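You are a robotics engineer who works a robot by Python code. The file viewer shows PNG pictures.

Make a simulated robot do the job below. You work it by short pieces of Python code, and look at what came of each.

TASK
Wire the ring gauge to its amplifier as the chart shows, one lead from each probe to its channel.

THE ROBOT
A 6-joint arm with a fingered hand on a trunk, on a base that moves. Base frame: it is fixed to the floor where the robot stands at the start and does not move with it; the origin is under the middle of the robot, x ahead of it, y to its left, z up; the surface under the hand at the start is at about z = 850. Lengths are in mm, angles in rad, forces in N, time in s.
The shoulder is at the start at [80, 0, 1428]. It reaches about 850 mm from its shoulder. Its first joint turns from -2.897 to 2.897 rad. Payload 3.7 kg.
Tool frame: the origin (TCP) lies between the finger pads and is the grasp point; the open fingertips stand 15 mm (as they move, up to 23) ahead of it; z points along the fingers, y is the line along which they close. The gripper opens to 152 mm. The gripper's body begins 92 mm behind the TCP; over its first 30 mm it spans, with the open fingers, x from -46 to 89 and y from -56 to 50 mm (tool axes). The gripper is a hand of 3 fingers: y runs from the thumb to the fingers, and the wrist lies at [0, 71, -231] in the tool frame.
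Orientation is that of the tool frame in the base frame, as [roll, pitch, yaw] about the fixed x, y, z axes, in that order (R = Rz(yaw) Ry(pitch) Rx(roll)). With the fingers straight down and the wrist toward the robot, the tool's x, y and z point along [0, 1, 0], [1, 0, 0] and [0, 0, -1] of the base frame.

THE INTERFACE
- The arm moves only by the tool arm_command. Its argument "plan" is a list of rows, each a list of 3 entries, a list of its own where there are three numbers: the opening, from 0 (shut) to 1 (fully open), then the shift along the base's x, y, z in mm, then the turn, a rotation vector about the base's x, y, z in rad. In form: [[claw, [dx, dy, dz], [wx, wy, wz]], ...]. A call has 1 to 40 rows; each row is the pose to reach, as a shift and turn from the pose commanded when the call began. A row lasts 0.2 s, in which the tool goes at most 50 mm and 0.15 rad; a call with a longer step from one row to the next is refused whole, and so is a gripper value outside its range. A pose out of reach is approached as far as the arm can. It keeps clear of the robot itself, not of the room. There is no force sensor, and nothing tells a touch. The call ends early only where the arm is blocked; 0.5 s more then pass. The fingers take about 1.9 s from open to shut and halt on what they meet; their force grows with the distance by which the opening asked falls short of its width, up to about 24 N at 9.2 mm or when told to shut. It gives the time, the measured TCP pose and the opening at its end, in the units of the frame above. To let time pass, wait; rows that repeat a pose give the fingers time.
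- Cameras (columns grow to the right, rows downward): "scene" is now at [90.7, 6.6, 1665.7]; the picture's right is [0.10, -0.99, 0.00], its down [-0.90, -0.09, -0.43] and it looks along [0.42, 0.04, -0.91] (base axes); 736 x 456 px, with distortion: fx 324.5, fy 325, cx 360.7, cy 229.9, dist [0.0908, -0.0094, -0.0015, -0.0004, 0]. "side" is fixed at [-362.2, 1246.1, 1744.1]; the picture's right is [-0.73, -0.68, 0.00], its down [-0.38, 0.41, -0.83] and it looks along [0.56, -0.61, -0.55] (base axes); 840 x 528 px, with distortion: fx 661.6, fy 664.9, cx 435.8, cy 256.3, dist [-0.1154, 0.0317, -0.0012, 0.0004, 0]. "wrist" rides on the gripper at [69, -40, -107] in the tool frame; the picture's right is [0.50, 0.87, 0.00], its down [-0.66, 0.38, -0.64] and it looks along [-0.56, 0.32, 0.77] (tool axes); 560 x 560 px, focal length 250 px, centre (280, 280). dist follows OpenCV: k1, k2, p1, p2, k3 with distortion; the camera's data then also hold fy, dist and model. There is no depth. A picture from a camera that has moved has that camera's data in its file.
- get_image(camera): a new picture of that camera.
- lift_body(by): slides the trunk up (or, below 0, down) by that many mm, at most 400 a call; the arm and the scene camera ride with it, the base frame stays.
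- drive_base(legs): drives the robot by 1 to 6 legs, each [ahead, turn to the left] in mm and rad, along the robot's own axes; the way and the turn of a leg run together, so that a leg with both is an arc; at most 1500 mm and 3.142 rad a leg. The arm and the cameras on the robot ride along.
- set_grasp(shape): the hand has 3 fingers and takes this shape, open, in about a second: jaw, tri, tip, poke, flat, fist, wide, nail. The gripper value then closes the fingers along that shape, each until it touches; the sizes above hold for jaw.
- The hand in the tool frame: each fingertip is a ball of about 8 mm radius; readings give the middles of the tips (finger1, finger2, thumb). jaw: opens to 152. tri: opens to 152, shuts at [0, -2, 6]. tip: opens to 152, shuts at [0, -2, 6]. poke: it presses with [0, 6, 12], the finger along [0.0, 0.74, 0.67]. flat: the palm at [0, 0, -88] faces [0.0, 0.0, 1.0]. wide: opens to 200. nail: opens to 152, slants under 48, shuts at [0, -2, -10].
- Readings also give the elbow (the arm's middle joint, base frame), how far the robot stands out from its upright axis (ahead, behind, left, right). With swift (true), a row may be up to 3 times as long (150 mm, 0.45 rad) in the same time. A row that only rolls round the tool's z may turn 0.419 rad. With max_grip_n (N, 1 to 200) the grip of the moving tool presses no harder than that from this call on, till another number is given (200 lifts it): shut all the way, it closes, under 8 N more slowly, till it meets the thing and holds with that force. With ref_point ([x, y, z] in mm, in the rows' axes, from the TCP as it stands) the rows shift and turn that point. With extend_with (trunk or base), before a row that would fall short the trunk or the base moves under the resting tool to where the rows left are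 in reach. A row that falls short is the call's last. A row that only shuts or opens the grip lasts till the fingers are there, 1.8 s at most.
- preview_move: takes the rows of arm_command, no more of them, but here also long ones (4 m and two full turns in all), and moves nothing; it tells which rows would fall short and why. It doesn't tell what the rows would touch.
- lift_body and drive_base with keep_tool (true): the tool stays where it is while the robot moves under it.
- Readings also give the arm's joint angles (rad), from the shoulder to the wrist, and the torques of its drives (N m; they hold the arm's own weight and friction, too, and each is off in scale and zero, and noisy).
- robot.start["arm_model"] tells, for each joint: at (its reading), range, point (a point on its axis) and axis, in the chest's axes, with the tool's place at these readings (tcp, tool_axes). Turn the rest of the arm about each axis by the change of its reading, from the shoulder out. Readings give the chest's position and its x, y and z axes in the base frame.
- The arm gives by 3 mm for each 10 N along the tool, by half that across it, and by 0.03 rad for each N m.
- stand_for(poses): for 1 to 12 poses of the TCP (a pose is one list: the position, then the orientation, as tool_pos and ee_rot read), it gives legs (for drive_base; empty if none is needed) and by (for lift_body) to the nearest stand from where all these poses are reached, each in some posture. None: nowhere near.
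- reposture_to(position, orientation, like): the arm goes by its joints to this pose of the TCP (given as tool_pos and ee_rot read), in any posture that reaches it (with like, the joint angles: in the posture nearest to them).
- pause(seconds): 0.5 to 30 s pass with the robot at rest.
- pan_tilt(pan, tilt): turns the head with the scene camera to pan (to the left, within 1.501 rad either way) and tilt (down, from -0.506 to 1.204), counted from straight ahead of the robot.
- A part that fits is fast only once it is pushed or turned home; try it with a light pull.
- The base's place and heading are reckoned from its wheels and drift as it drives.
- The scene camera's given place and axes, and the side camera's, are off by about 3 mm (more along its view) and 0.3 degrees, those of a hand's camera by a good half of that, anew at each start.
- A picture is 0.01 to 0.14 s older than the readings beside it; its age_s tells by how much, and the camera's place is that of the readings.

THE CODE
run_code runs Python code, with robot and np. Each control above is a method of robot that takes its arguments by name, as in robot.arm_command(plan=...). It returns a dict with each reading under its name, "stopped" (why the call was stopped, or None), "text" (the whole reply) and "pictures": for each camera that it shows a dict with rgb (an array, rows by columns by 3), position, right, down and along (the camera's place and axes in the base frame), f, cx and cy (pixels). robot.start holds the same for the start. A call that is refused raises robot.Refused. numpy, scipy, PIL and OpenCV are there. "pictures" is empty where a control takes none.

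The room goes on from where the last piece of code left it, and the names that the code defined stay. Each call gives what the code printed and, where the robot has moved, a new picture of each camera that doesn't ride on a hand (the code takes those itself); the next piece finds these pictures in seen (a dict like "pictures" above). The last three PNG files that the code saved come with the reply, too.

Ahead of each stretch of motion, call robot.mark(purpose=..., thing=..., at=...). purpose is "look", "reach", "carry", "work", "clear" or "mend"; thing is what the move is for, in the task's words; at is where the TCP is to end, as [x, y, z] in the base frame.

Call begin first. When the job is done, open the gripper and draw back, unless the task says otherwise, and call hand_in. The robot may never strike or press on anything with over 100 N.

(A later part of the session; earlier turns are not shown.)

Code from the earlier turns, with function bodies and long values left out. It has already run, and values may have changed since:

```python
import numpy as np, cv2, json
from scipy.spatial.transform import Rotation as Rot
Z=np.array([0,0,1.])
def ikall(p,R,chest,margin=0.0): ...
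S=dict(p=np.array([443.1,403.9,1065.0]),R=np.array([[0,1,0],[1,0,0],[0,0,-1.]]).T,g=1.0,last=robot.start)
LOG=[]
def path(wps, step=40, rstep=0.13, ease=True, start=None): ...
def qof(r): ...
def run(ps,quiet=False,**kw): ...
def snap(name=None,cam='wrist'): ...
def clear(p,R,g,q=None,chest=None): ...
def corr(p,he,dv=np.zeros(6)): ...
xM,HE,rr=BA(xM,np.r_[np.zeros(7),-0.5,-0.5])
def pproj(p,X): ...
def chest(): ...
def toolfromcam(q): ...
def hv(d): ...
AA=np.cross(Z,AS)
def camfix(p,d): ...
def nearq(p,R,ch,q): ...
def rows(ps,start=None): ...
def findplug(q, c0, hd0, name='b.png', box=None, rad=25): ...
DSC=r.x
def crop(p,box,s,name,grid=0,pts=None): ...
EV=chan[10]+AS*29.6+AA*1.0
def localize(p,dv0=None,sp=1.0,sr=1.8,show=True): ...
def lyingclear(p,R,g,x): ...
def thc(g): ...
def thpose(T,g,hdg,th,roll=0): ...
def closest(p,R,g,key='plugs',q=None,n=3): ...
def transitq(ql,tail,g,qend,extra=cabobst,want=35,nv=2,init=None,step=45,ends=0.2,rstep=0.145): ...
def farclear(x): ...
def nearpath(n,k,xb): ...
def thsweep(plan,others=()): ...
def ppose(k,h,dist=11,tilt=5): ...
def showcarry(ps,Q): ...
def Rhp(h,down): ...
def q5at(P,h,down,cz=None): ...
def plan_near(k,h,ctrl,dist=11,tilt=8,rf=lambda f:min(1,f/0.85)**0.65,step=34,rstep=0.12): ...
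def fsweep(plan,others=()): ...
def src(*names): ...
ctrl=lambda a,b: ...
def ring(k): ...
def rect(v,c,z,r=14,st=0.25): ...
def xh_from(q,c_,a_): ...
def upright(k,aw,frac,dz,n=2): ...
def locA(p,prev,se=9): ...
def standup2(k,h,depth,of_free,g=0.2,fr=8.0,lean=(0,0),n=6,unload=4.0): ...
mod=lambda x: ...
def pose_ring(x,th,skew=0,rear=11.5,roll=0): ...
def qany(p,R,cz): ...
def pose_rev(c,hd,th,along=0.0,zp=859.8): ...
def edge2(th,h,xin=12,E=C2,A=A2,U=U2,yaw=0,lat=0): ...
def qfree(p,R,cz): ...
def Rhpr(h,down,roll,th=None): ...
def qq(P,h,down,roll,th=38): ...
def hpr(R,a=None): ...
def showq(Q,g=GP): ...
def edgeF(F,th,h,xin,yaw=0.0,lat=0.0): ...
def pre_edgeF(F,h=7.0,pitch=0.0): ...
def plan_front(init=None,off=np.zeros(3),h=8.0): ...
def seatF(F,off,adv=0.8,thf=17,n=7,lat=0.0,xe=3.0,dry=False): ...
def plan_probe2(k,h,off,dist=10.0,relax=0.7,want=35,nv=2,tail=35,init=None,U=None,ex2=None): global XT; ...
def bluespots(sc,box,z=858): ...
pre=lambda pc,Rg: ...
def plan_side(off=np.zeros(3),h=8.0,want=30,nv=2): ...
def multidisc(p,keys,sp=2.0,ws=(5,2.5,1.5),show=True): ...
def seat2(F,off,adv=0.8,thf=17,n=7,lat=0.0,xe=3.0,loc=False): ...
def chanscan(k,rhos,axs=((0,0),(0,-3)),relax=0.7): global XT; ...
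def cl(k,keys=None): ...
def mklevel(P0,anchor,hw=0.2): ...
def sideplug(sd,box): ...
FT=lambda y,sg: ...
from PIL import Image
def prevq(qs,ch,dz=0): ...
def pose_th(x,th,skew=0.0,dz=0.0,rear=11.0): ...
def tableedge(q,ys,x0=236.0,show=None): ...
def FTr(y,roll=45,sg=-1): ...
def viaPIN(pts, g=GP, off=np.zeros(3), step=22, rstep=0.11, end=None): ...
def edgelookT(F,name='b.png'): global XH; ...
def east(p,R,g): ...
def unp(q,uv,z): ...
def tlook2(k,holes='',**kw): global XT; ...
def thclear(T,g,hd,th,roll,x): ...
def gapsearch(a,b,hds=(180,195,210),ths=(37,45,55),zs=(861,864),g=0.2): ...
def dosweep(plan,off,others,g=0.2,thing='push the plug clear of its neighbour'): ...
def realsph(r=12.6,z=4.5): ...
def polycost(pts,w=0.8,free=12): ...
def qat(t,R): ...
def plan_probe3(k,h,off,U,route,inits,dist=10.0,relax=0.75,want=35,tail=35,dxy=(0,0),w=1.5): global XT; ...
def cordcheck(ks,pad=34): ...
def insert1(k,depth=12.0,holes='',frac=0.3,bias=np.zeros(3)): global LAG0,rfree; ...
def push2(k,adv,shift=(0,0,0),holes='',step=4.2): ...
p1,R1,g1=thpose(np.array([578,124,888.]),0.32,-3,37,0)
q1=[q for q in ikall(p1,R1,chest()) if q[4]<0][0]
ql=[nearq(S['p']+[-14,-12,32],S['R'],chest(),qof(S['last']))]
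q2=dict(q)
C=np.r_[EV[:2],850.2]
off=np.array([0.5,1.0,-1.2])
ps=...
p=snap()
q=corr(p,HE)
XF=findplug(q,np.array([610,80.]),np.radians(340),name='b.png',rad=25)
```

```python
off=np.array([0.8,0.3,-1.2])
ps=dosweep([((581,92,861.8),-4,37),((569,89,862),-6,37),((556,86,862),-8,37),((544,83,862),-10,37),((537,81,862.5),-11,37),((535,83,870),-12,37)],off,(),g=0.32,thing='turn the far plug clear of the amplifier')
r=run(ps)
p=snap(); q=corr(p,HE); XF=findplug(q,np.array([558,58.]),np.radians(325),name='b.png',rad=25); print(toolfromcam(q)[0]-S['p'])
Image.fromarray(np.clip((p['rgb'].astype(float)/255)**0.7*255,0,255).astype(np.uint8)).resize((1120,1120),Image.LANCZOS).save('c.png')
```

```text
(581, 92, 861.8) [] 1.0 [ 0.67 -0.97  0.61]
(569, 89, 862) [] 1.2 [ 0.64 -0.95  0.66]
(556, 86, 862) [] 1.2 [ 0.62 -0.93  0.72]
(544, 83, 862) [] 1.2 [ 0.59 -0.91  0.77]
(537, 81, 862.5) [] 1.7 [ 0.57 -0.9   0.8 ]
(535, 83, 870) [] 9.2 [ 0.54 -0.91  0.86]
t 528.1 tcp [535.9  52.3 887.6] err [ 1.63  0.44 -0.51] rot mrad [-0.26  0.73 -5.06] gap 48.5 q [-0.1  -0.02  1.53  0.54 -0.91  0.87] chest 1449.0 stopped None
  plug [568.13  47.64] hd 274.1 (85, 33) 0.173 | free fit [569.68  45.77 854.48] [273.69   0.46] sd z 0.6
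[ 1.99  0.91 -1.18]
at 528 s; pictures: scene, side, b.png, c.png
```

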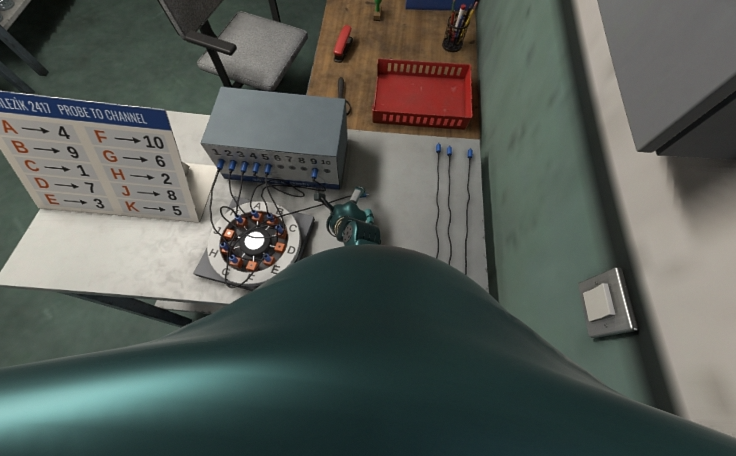

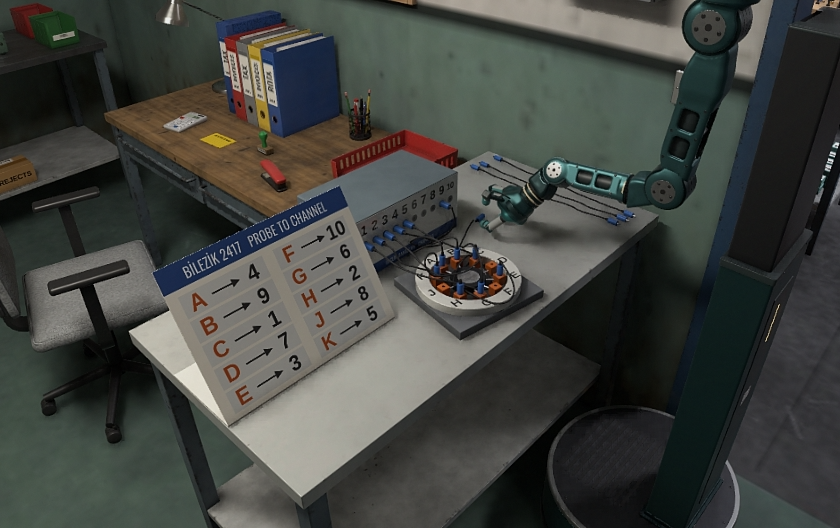

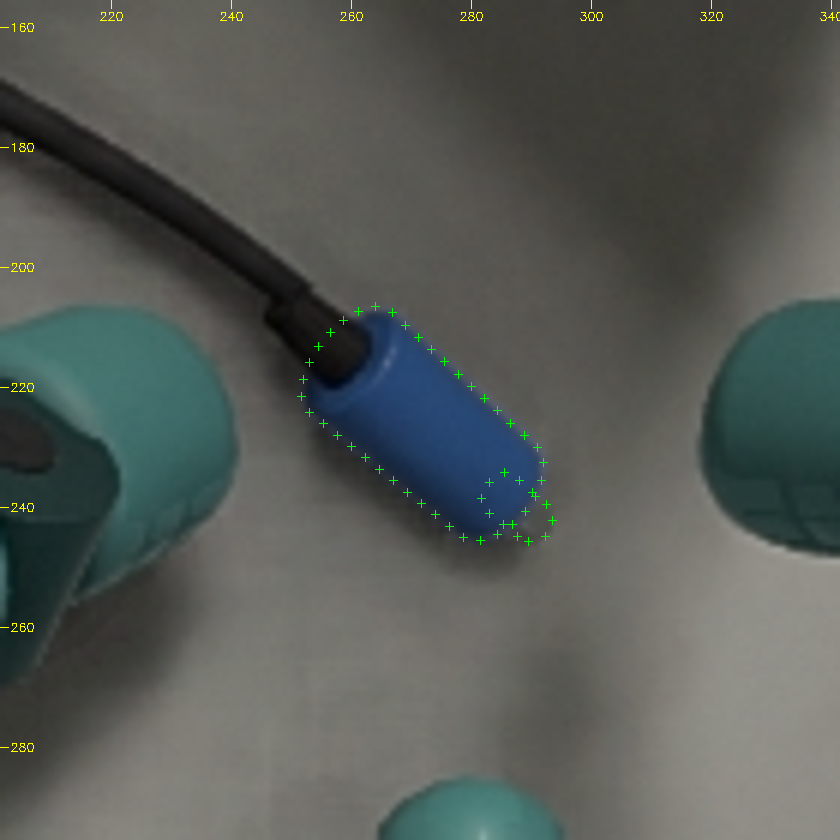

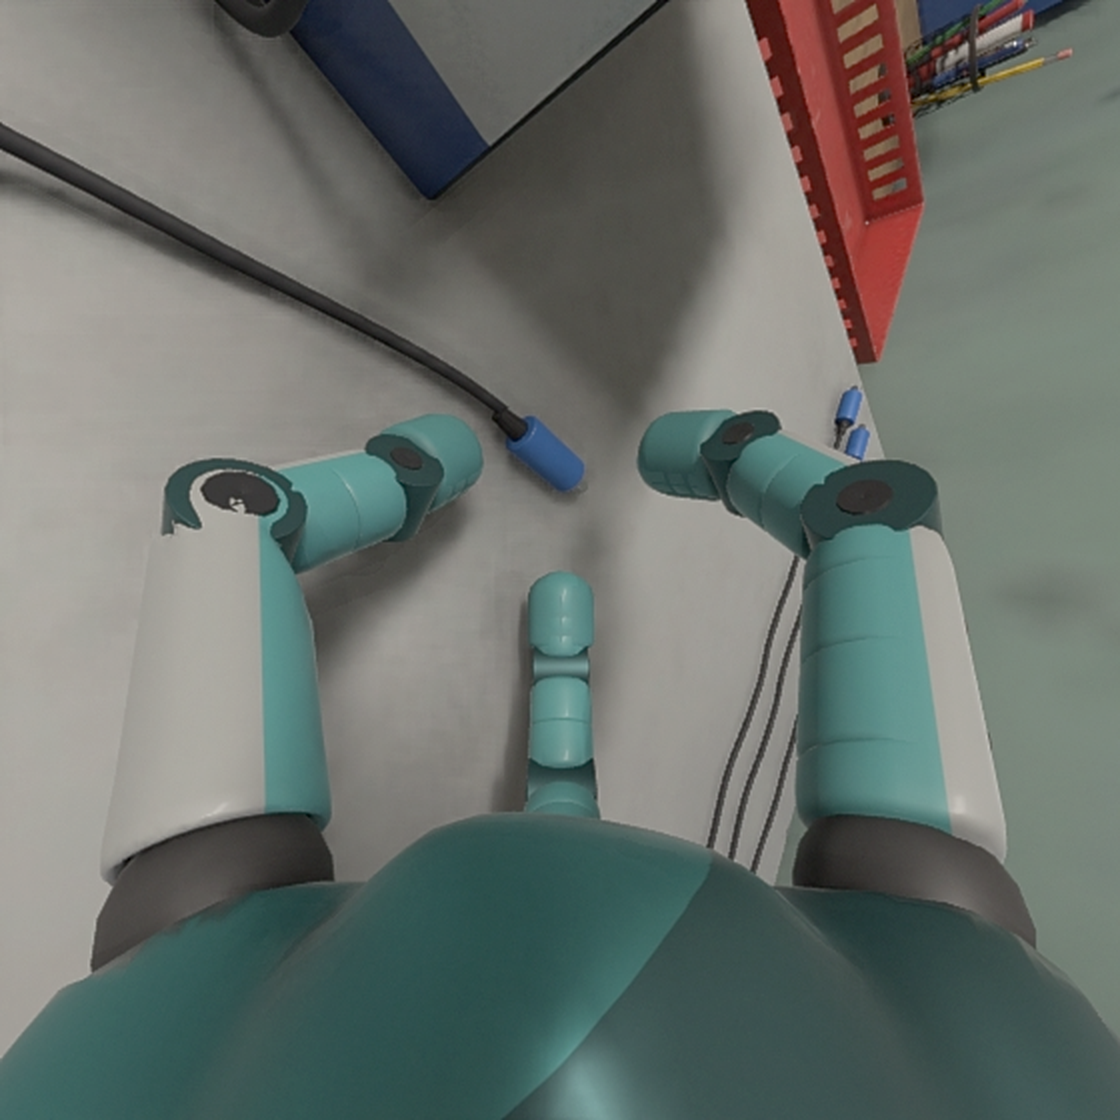

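```python
def midpose(xy,z,hd,g,th=37):
    R=Rhpr(hd,0,0,th); rc=8+76*g+2.5; mid=np.array([0,0,5.0])+hv(210)*rc*0.5
    return np.r_[xy,z]-R@mid,R,g
off=np.array([1.9,0.8,-0.6]); c=np.array([568.6,47.0])
seq=[(c+[-20,3],874,340,0.32),(c+[-8,1],876,331,0.31),(c,873,324,0.3),(c,864,320,0.29),(c,860.8,322,0.22)]
seq+=[(c+np.array([-6,7])*f,860.6,322+56*f,0.165) for f in np.linspace(0.12,1,8)]
ps=[midpose(*s) for s in seq]
for (p_,R_,g_),s in zip(ps,seq): print(s[1:],{k:round(v,1) for k,v in clear(p_,R_,g_).items() if v<20},round(lyingclear(p_,R_,g_,XF),1),np.round(ikall(p_,R_,chest())[0][3:],2))
ps=[(a-off,b,g_) for a,b,g_ in ps]
t=robot.preview_move(plan=rows(ps))['text']; print(t); print([round(Rot.from_matrix(b[1]@a[1].T).magnitude(),3) for a,b in zip([(0,S['R'])]+ps,ps)])
```

```text
(874, 340, 0.32) {'table': np.float64(13.2)} 7.5 [ 0.4  -0.83  1.09]
(876, 331, 0.31) {'table': np.float64(15.2)} 7.4 [ 0.2  -0.75  1.4 ]
(873, 324, 0.3) {'table': np.float64(12.2), 'amp': np.float64(16.6)} 9.3 [ 0.03 -0.71  1.64]
(864, 320, 0.29) {'table': np.float64(3.2), 'amp': np.float64(10.1)} 5.2 [-0.08 -0.66  1.8 ]
(860.8, 322, 0.22) {'table': np.float64(0.0), 'amp': np.float64(14.7)} -0.2 [-0.03 -0.64  1.73]
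(860.6, np.float64(328.72), 0.165) {'table': np.float64(-0.2)} -4.4 [ 0.16 -0.66  1.46]
(860.6, np.float64(335.76), 0.165) {'table': np.float64(-0.2)} -5.5 [ 0.34 -0.71  1.19]
(860.6, np.float64(342.8), 0.165) {'table': np.float64(-0.2)} -7.3 [ 0.5  -0.79  0.95]
(860.6, np.float64(349.84), 0.165) {'table': np.float64(-0.2)} -9.0 [ 0.61 -0.88  0.73]
(860.6, np.float64(356.88), 0.165) {'table': np.float64(-0.2)} -8.0 [ 0.69 -0.99  0.55]
(860.6, np.float64(363.92), 0.165) {'table': np.float64(-0.2)} -8.6 [ 0.74 -1.1   0.39]
(860.6, np.float64(370.96), 0.165) {'table': np.float64(-0.2)} -9.6 [ 0.77 -1.21  0.25]
(860.6, np.float64(378.0), 0.165) {'table': np.float64(-0.2)} -11.0 [ 0.79 -1.32  0.12]
every row is in reach
fingertips at the last pose, as now bent (base frame): [[588.0, 63.0, 895.0], [569.0, 27.0, 856.0], [552.0, 80.0, 856.0]]
[0.14, 0.157, 0.122, 0.07, 0.035, 0.117, 0.123, 0.123, 0.123, 0.123, 0.123, 0.123, 0.123]
at 529 s; pictures: scene, side
```

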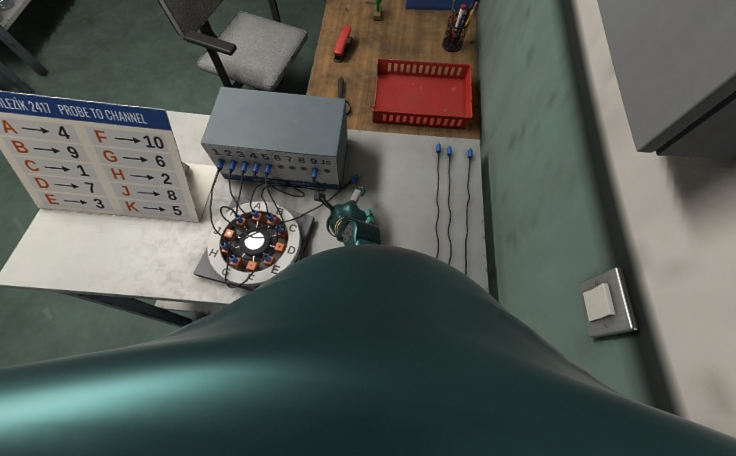

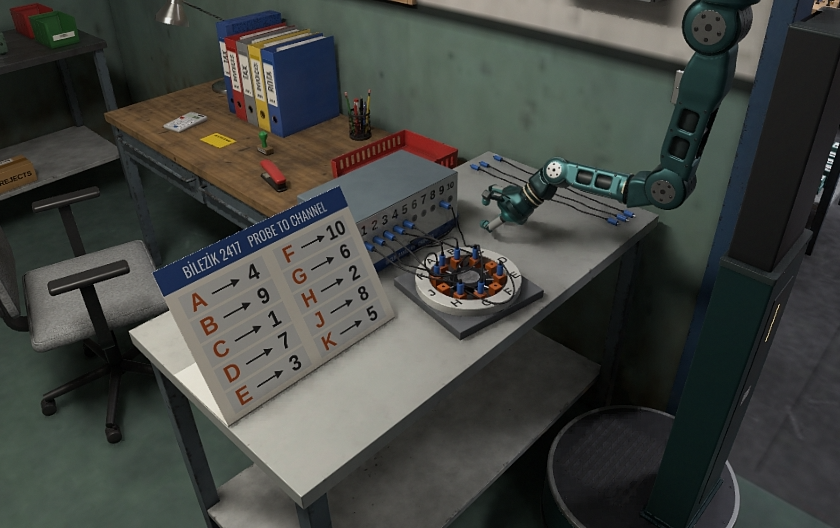

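```python
import time
for i in range(2):
    p=snap(); q=corr(p,HE); sc=camfix(snap(cam='scene'),DSC); b=bluespots(sc,(347,165,372,190))
    XF=findplug(q,b[0][0],np.radians(b[0][1]%360),name='b.png',rad=15); time.sleep(0.8)
Image.fromarray(np.clip((p['rgb'].astype(float)/255)**0.7*255,0,255).astype(np.uint8)).resize((1120,1120),Image.LANCZOS).save('c.png')
Image.fromarray(np.clip((sc['rgb'][150:290,200:390].astype(float)/255)**0.7*255,0,255).astype(np.uint8)).resize((1520,1120),Image.LANCZOS).save('a.png')
```

```text
[354.  178.9] [636.7  76.3] hd -37 42
  plug [639.64  76.87] hd 317.6 (80, 24) 0.177 | free fit [641.12  76.13 856.01] [318.53  -2.8 ] sd z 0.7
   [354.  178.9] [636.7  76.3] hd -37 42
  plug [639.68  76.85] hd 317.6 (80, 25) 0.19 | free fit [641.67  75.9  855.61] [318.42  -2.54] sd z 0.7
at 529 s; pictures: b.png, c.png, a.png
```

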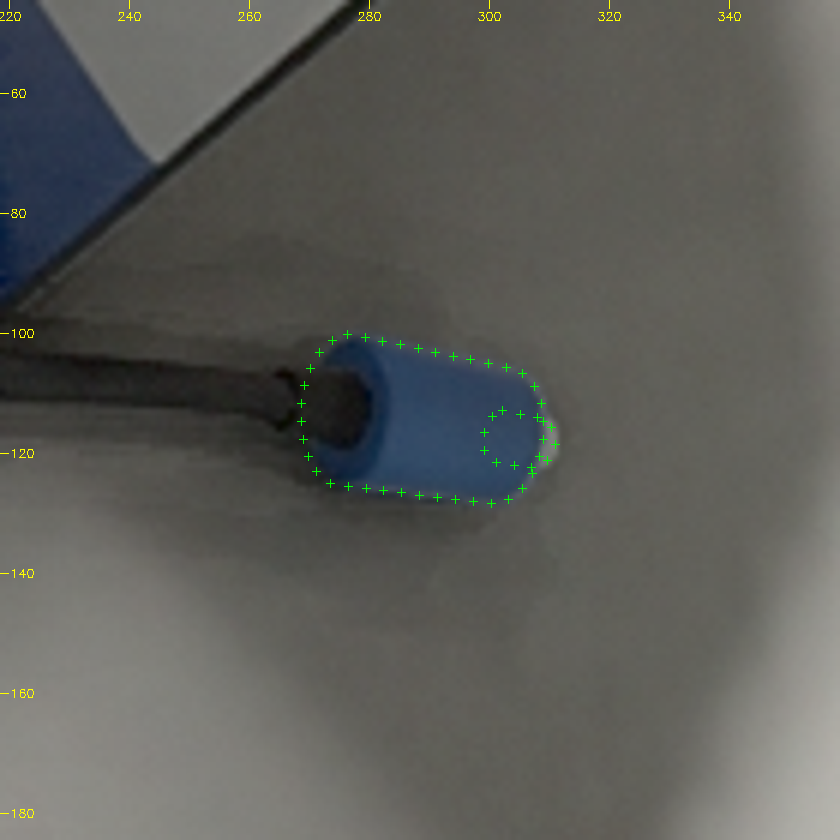

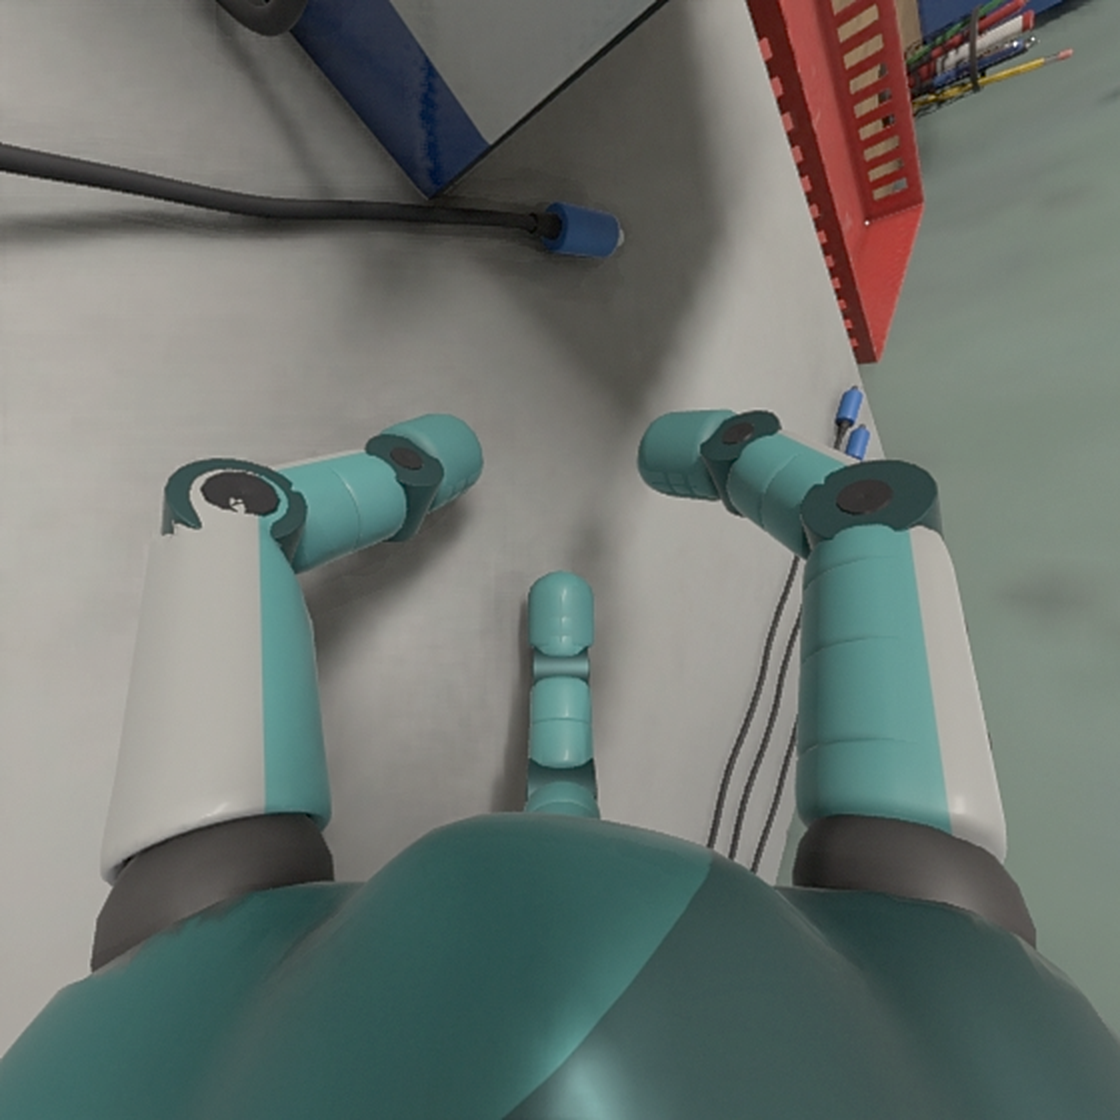

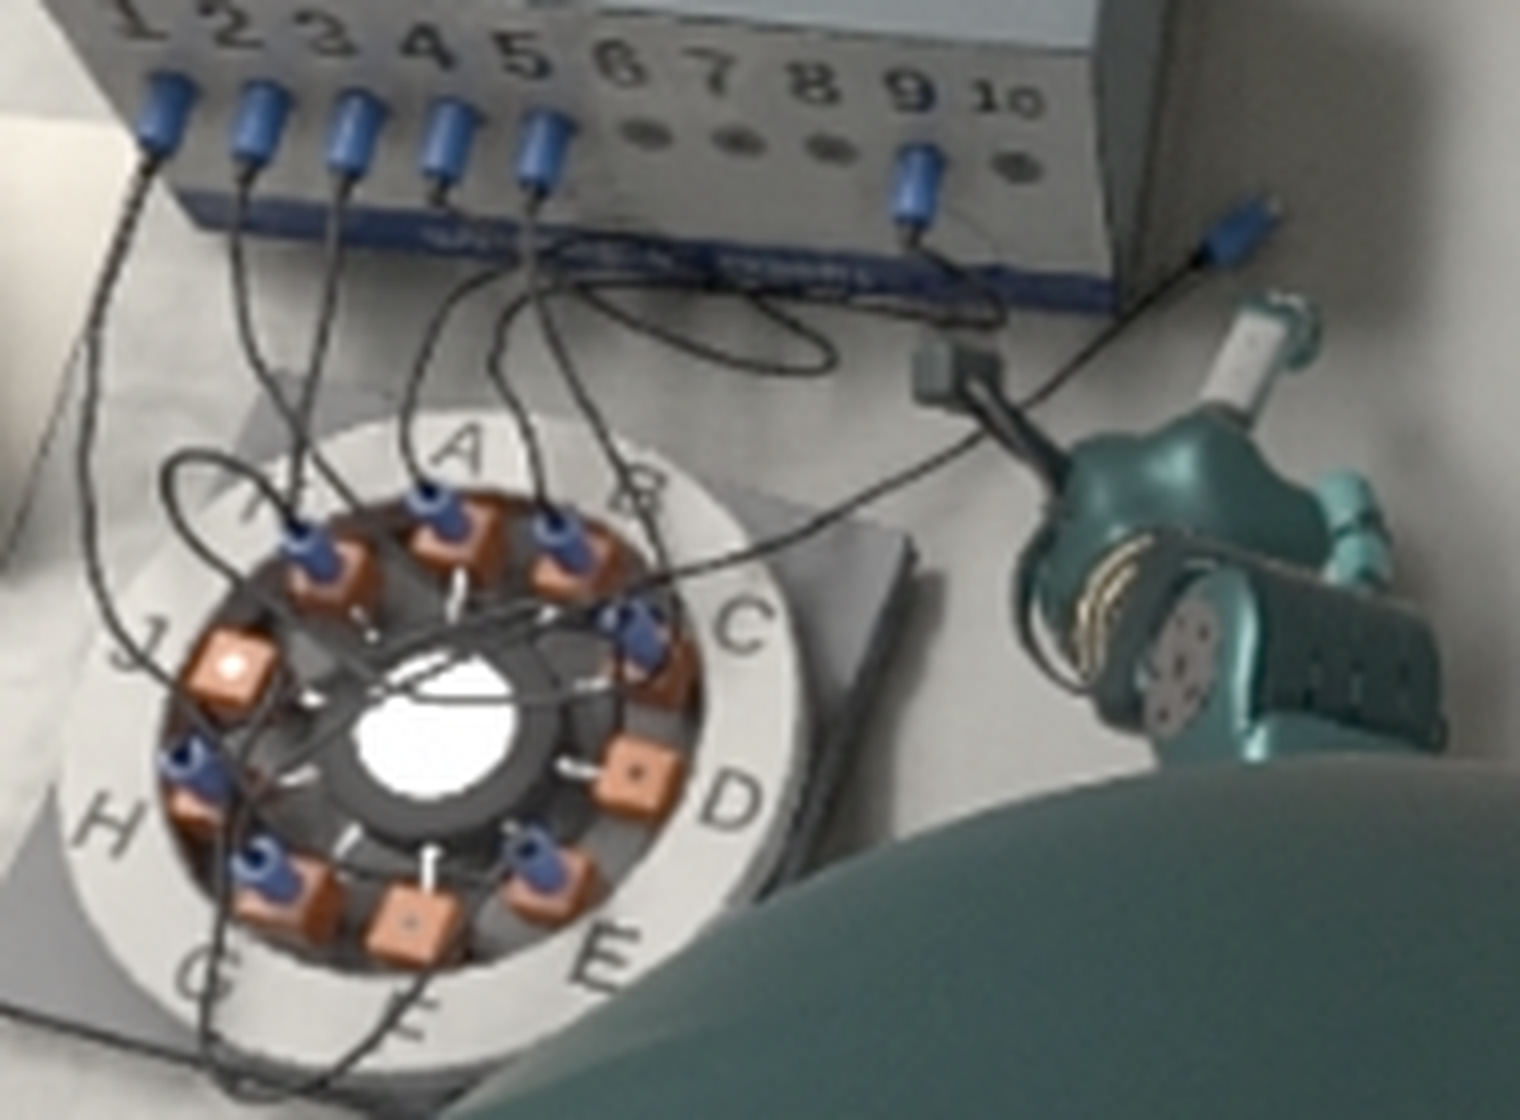

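```python
XF=np.r_[640.2,76.6,np.radians(318)]; off=np.array([1.8,0.8,-0.9])
def thpath(plan,off,step=30,rstep=0.135,start=True):
    w=[(lambda a:(a[0]-off,a[1],a[2]))(thpose(np.array(T,float),g,hd,th,0)) for T,hd,th,g in plan]; return w
def report(ps,off,x=None):
    for p_,R_,g_ in ps:
        P=p_+off; print((P+R_@thc(g_)).round(),round(hpr(R_)[0]),round(g_,2),{k:round(v,1) for k,v in clear(P,R_,g_).items() if v<15},round(lyingclear(P,R_,g_,x)+1,1) if x is not None else '',np.round(ikall(P,R_,chest())[0][2:],2))
w=thpath([((575,78,880),12,37,0.34),((622,95,880),33,37,0.34),((631.5,101.5,870),36,37,0.34),((632,102,861),36,37,0.34),((631,95,860.6),29,37,0.33),((629,88,860.6),22,37,0.30),((626,81,860.6),14,37,0.27),((622,75,860.6),8,37,0.23)],off)
ps=path(w[:3],step=30,rstep=0.135,ease=False)+w[3:]
report(ps,off,XF); print(robot.preview_move(plan=rows(ps))['text'].split('\n')[0],max(Rot.from_matrix(b[1]@a[1].T).magnitude() for a,b in zip([(0,S['R'])]+ps,ps)))
```

```text
[547.  82. 873.] 355 0.33 {'table': np.float64(12.3)} 67.0 [ 1.48  0.64 -1.03  0.66]
[559.  81. 876.] 2 0.33 {} 56.8 [ 1.41  0.71 -1.14  0.49]
[570.  79. 879.] 9 0.34 {} 47.2 [ 1.31  0.75 -1.25  0.34]
[584.  82. 880.] 16 0.34 {} 34.8 [ 1.17  0.77 -1.32  0.2 ]
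[600.  87. 880.] 23 0.34 {} 21.4 [ 0.97  0.79 -1.36  0.05]
[616.  93. 880.] 30 0.34 {'amp': np.float64(12.9)} 11.9 [ 0.66  0.79 -1.35 -0.14]
Traceback (most recent call last):
  File "code518", line 10, in <module>
    report(ps,off,XF); print(robot.preview_move(plan=rows(ps))['text'].split('\n')[0],max(Rot.from_matrix(b[1]@a[1].T).magnitude() for a,b in zip([(0,S['R'])]+ps,ps)))
    ~~~~~~^^^^^^^^^^^
  File "code518", line 7, in report
    P=p_+off; print((P+R_@thc(g_)).round(),round(hpr(R_)[0]),round(g_,2),{k:round(v,1) for k,v in clear(P,R_,g_).items() if v<15},round(lyingclear(P,R_,g_,x)+1,1) if x is not None else '',np.round(ikall(P,R_,chest())[0][2:],2))
                                                                                                                                                                                                     ~~~~~~~~~~~~~~~~~~~^^^
IndexError: list index out of range
at 529 s; pictures: none, as the robot has not moved
```

```python
def report(ps,off,x=None,ch=None):
    ch=chest() if ch is None else ch
    for p_,R_,g_ in ps:
        P=p_+off; s=ikall(P,R_,ch); print((P+R_@thc(g_)).round(),round(hpr(R_)[0]),round(g_,2),{k:round(float(v),1) for k,v in clear(P,R_,g_).items() if v<15},round(lyingclear(P,R_,g_,x)+1,1) if x is not None else '',np.round(s[0][2:],2) if s else None)
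report(ps,off,XF,np.r_[0,0,1404.])
```

```text
[547.  82. 873.] 355 0.33 {'table': 12.3} 67.0 [ 1.67  0.59 -1.17  0.77]
[559.  81. 876.] 2 0.33 {} 56.8 [ 1.6   0.67 -1.28  0.61]
[570.  79. 879.] 9 0.34 {} 47.2 [ 1.51  0.72 -1.38  0.46]
[584.  82. 880.] 16 0.34 {} 34.8 [ 1.38  0.75 -1.46  0.33]
[600.  87. 880.] 23 0.34 {} 21.4 [ 1.21  0.77 -1.51  0.19]
[616.  93. 880.] 30 0.34 {'amp': 12.9} 11.9 [ 0.99  0.77 -1.53  0.04]
[632. 102. 870.] 36 0.34 {'table': 9.2, 'amp': 5.7} 5.0 [ 0.6   0.77 -1.45 -0.17]
[632. 102. 861.] 36 0.34 {'table': 0.2, 'amp': 5.2} -0.2 [ 0.47  0.78 -1.39 -0.23]
[631.  95. 861.] 29 0.33 {'table': -0.2, 'amp': 10.2} -5.5 [ 0.77  0.78 -1.41 -0.04]
[629.  88. 861.] 22 0.3 {'table': -0.2, 'amp': 14.8} -9.3 [ 0.95  0.78 -1.37  0.11]
[626.  81. 861.] 14 0.27 {'table': -0.2} -9.0 [ 1.11  0.76 -1.3   0.27]
[622.  75. 861.] 8 0.23 {'table': -0.2} -2.5 [ 1.21  0.73 -1.24  0.39]
at 529 s; pictures: none, as the robot has not moved
```

```python
def liftk(by):
    r=robot.lift_body(by=float(by),keep_tool=True); S['last']=r; LOG.append(r)
    print('lift',r['clock'],r['tool_pos'],'err',np.array(r['tool_pos'])-S['p'],r['chest position'],r['stopped']); return r
robot.mark(purpose='reach',thing='far plug of the lead from probe G',at=(w[3][0]+off).tolist())
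r=liftk(-60)
p=snap(); q=corr(p,HE); oc=toolfromcam(q)[0]-S['p']; orr=np.array(r['tool_pos'])-S['p']; print(oc,orr); off=0.5*(oc+orr)
w=thpath([((575,78,880),12,37,0.34),((622,95,880),31,37,0.34),((631,101,872),34,37,0.34)],off)
ps=path(w,step=30,rstep=0.135,ease=False); r=run(ps)
p=snap(); q=corr(p,HE); XF=findplug(q,XF[:2],XF[2],name='b.png',rad=8); oc=toolfromcam(q)[0]-S['p']; print(oc)
Image.fromarray(np.clip((p['rgb'].astype(float)/255)**0.7*255,0,255).astype(np.uint8)).resize((1120,1120),Image.LANCZOS).save('c.png')
```

```text
lift 530.8 [536.3, 54.2, 888.1] err [ 2.03  2.34 -0.01] [-0.1, 0.9, 1388.9] None
[ 1.5  -0.18  0.16] [ 2.03  2.34 -0.01]
t 532.9 tcp [655.2  78.2 888.9] err [ 2.61  0.49 -0.54] rot mrad [-3.72 -4.21 -1.74] gap 51.3 q [ 0.13  0.61  0.8   0.76 -1.51 -0.05] chest 1389.0 stopped None
  plug [638.85  76.59] hd 317.7 (83, 0) 0.155 | free fit [638.94  76.44 857.17] [318.63  -4.26] sd z 0.7
[ 2.59 -0.04 -1.18]
at 533 s; pictures: scene, side, b.png, c.png
```

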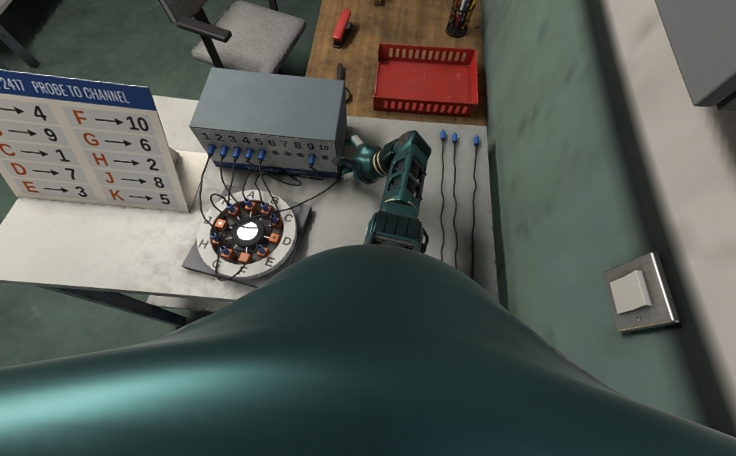

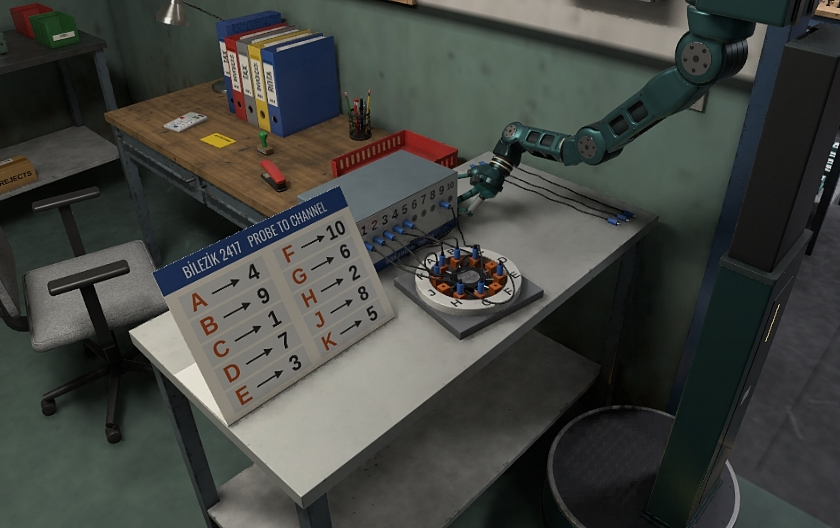

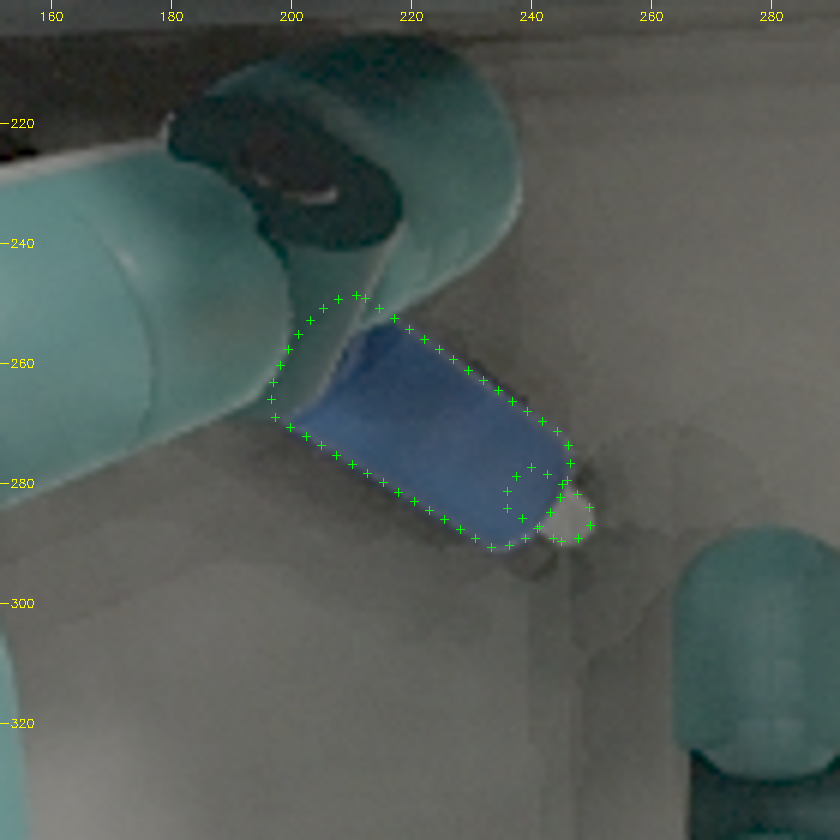

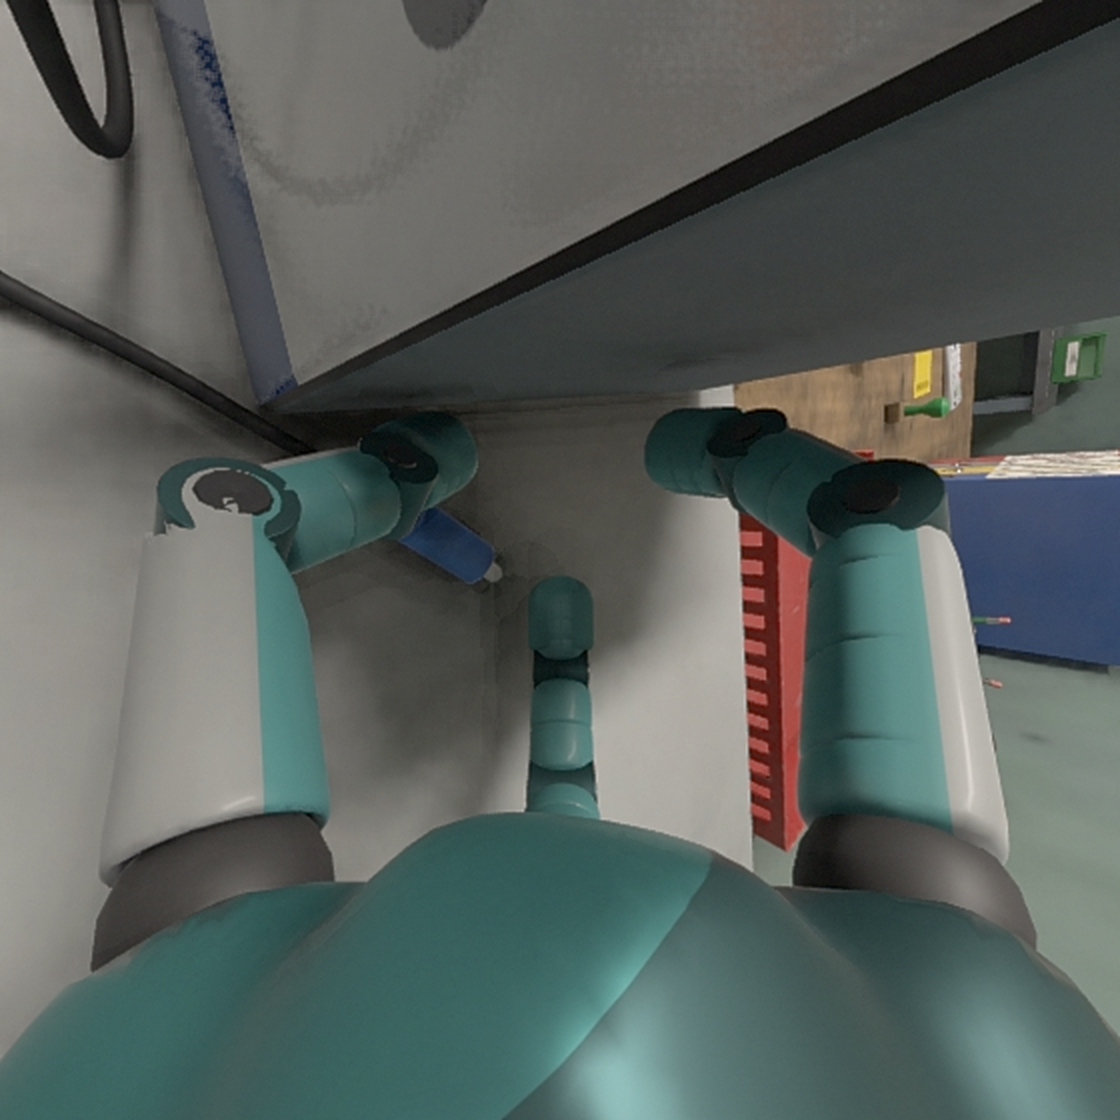

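```python
off=np.array([2.5,0.1,-0.9])
ps=thpath([((632,102,862),34,37,0.34),((631.5,95,860.8),28,37,0.33),((630,88,860.8),21,37,0.31),((627.5,81,860.8),14,37,0.28),((624,75,860.8),8,37,0.25)],off)
robot.mark(purpose='reach',thing='roll the far plug out from beside the amplifier',at=(ps[-1][0]+off).tolist())
r=run(ps)
p=snap(); q=corr(p,HE); XF=findplug(q,np.array([624,56.]),np.radians(320),name='b.png',rad=16); oc=toolfromcam(q)[0]-S['p']; print(oc)
tp,tR=toolfromcam(q); print([(tp+tR@np.array(f)).round(1) for f in r['fingertips']])
Image.fromarray(np.clip((p['rgb'].astype(float)/255)**0.7*255,0,255).astype(np.uint8)).resize((1120,1120),Image.LANCZOS).save('c.png')
```

```text
t 534.5 tcp [630.   50.9 876.5] err [0.11 0.62 0.01] rot mrad [ 0.29 -0.02 -0.12] gap 36.9 q [ 0.08  0.31  1.27  0.72 -1.28  0.44] chest 1389.0 stopped None
  plug [629.3   53.62] hd 316.3 (81, 8) 0.185 | free fit [628.54  54.24 858.77] [316.43  -5.87] sd z 0.6
[ 1.58  0.72 -0.54]
[array([652.1,  54.2, 893. ]), array([631.8,  28.4, 862.4]), array([625.2,  73.6, 861.1])]
at 535 s; pictures: scene, side, b.png, c.png
```

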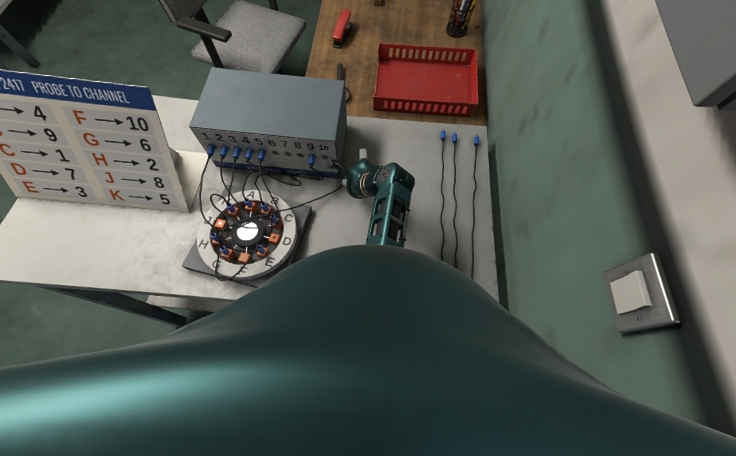

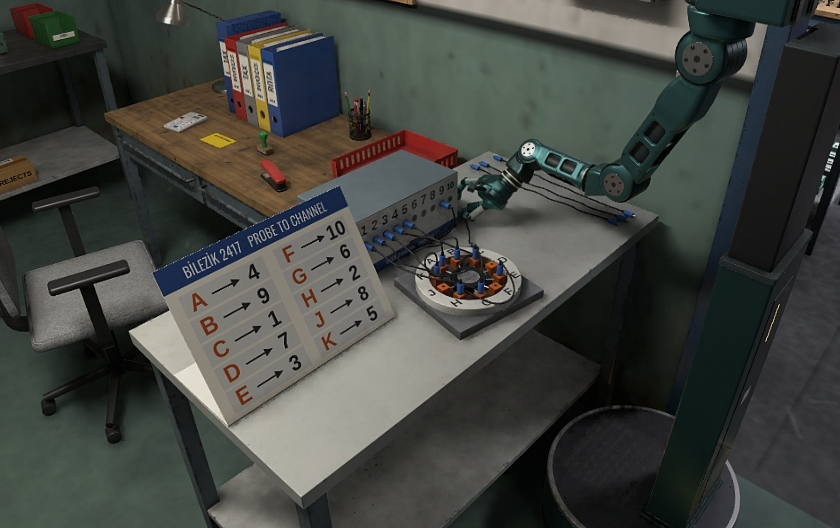

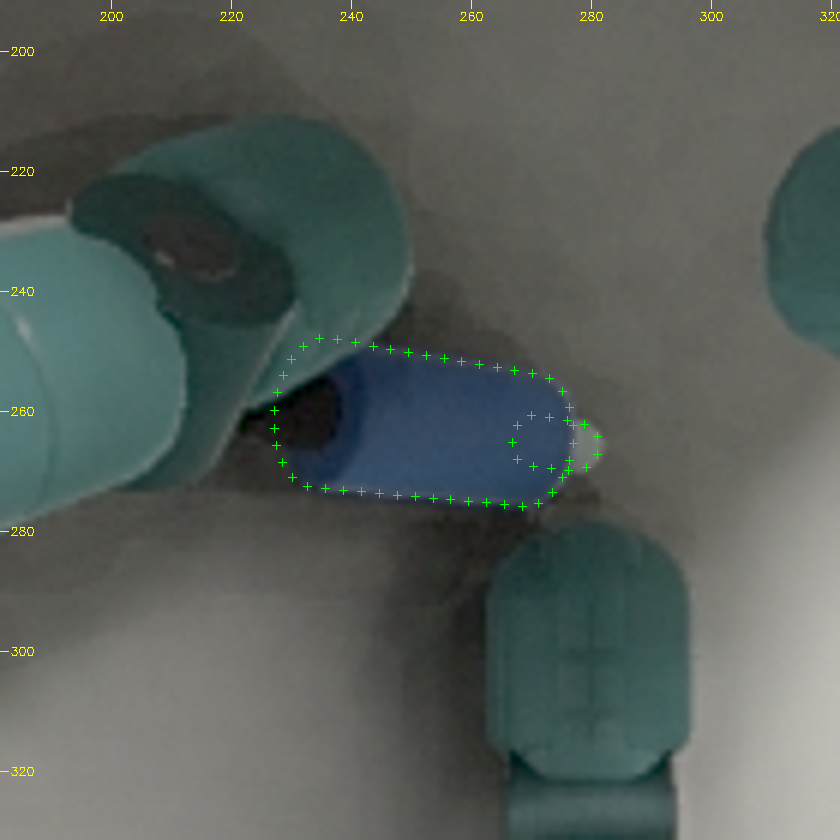

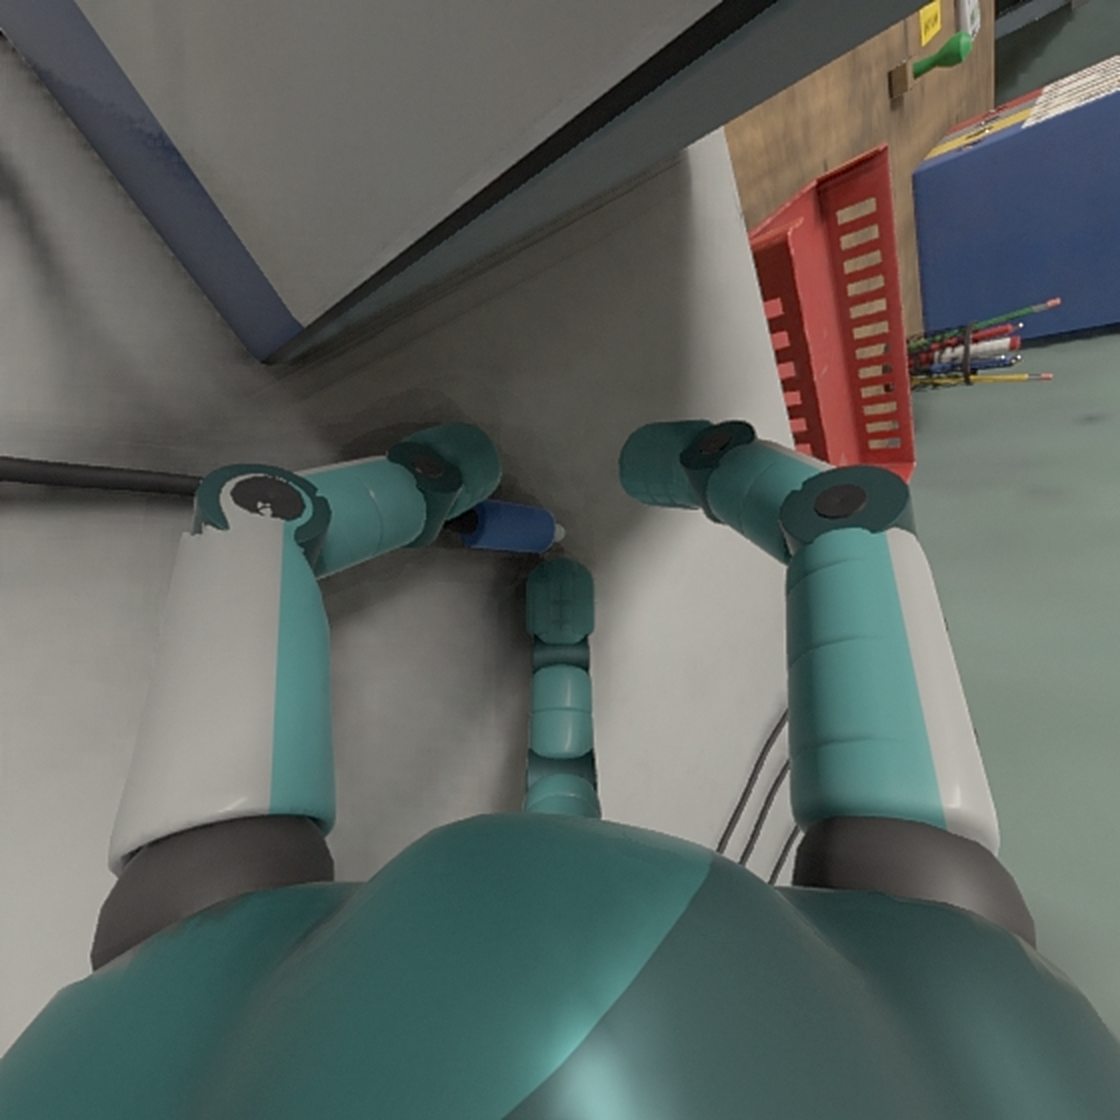

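```python
off=np.array([1.0,0.7,-0.3]); c0=np.array([628.0,51.5]); c1=np.array([574,47.])
seq=[(c0,860.8,8,0.23)]*2+[(c0+(c1-c0)*f,861.0,8+27*f,0.23) for f in (0.1,0.3,0.55,0.8,0.95,1.0)]
ps=[(lambda a:(a[0]-off,a[1],0.12))(midpose(*s)) for s in seq]
robot.mark(purpose='work',thing='slide and turn the far plug clear of the amplifier',at=(ps[-1][0]+off).tolist())
r=run(ps,max_grip_n=4); print(r['fingertips'])
p=snap(); q=corr(p,HE); XF=findplug(q,c1,np.radians(345),name='b.png',rad=12); oc=toolfromcam(q)[0]-S['p']; print(oc)
tp,tR=toolfromcam(q); print([(tp+tR@np.array(f)).round(1) for f in r['fingertips']])
Image.fromarray(np.clip((p['rgb'].astype(float)/255)**0.7*255,0,255).astype(np.uint8)).resize((1120,1120),Image.LANCZOS).save('c.png')
```

```text
t 536.6 tcp [577.3  50.7 874.1] err [ 0.67  1.86 -1.38] rot mrad [-2.67  0.71 -5.36] gap 19.4 q [ 0.23  0.35  1.21  0.76 -1.69 -0.03] chest 1389.0 stopped None
[[12.7, 8.1, 4.0], [-13.2, 8.5, 4.8], [0.0, -14.2, 5.1]]
  plug [573.98  50.02] hd 363.1 (33, 0) 0.109 | free fit [569.56  51.06 861.49] [363.7    2.85] sd z 4.0
[ 1.54  0.43 -0.36]
[array([588.6,  55.7, 884.7]), array([585.7,  37.5, 866.5]), array([571. ,  59.2, 866.3])]
at 537 s; pictures: scene, side, b.png, c.png
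```

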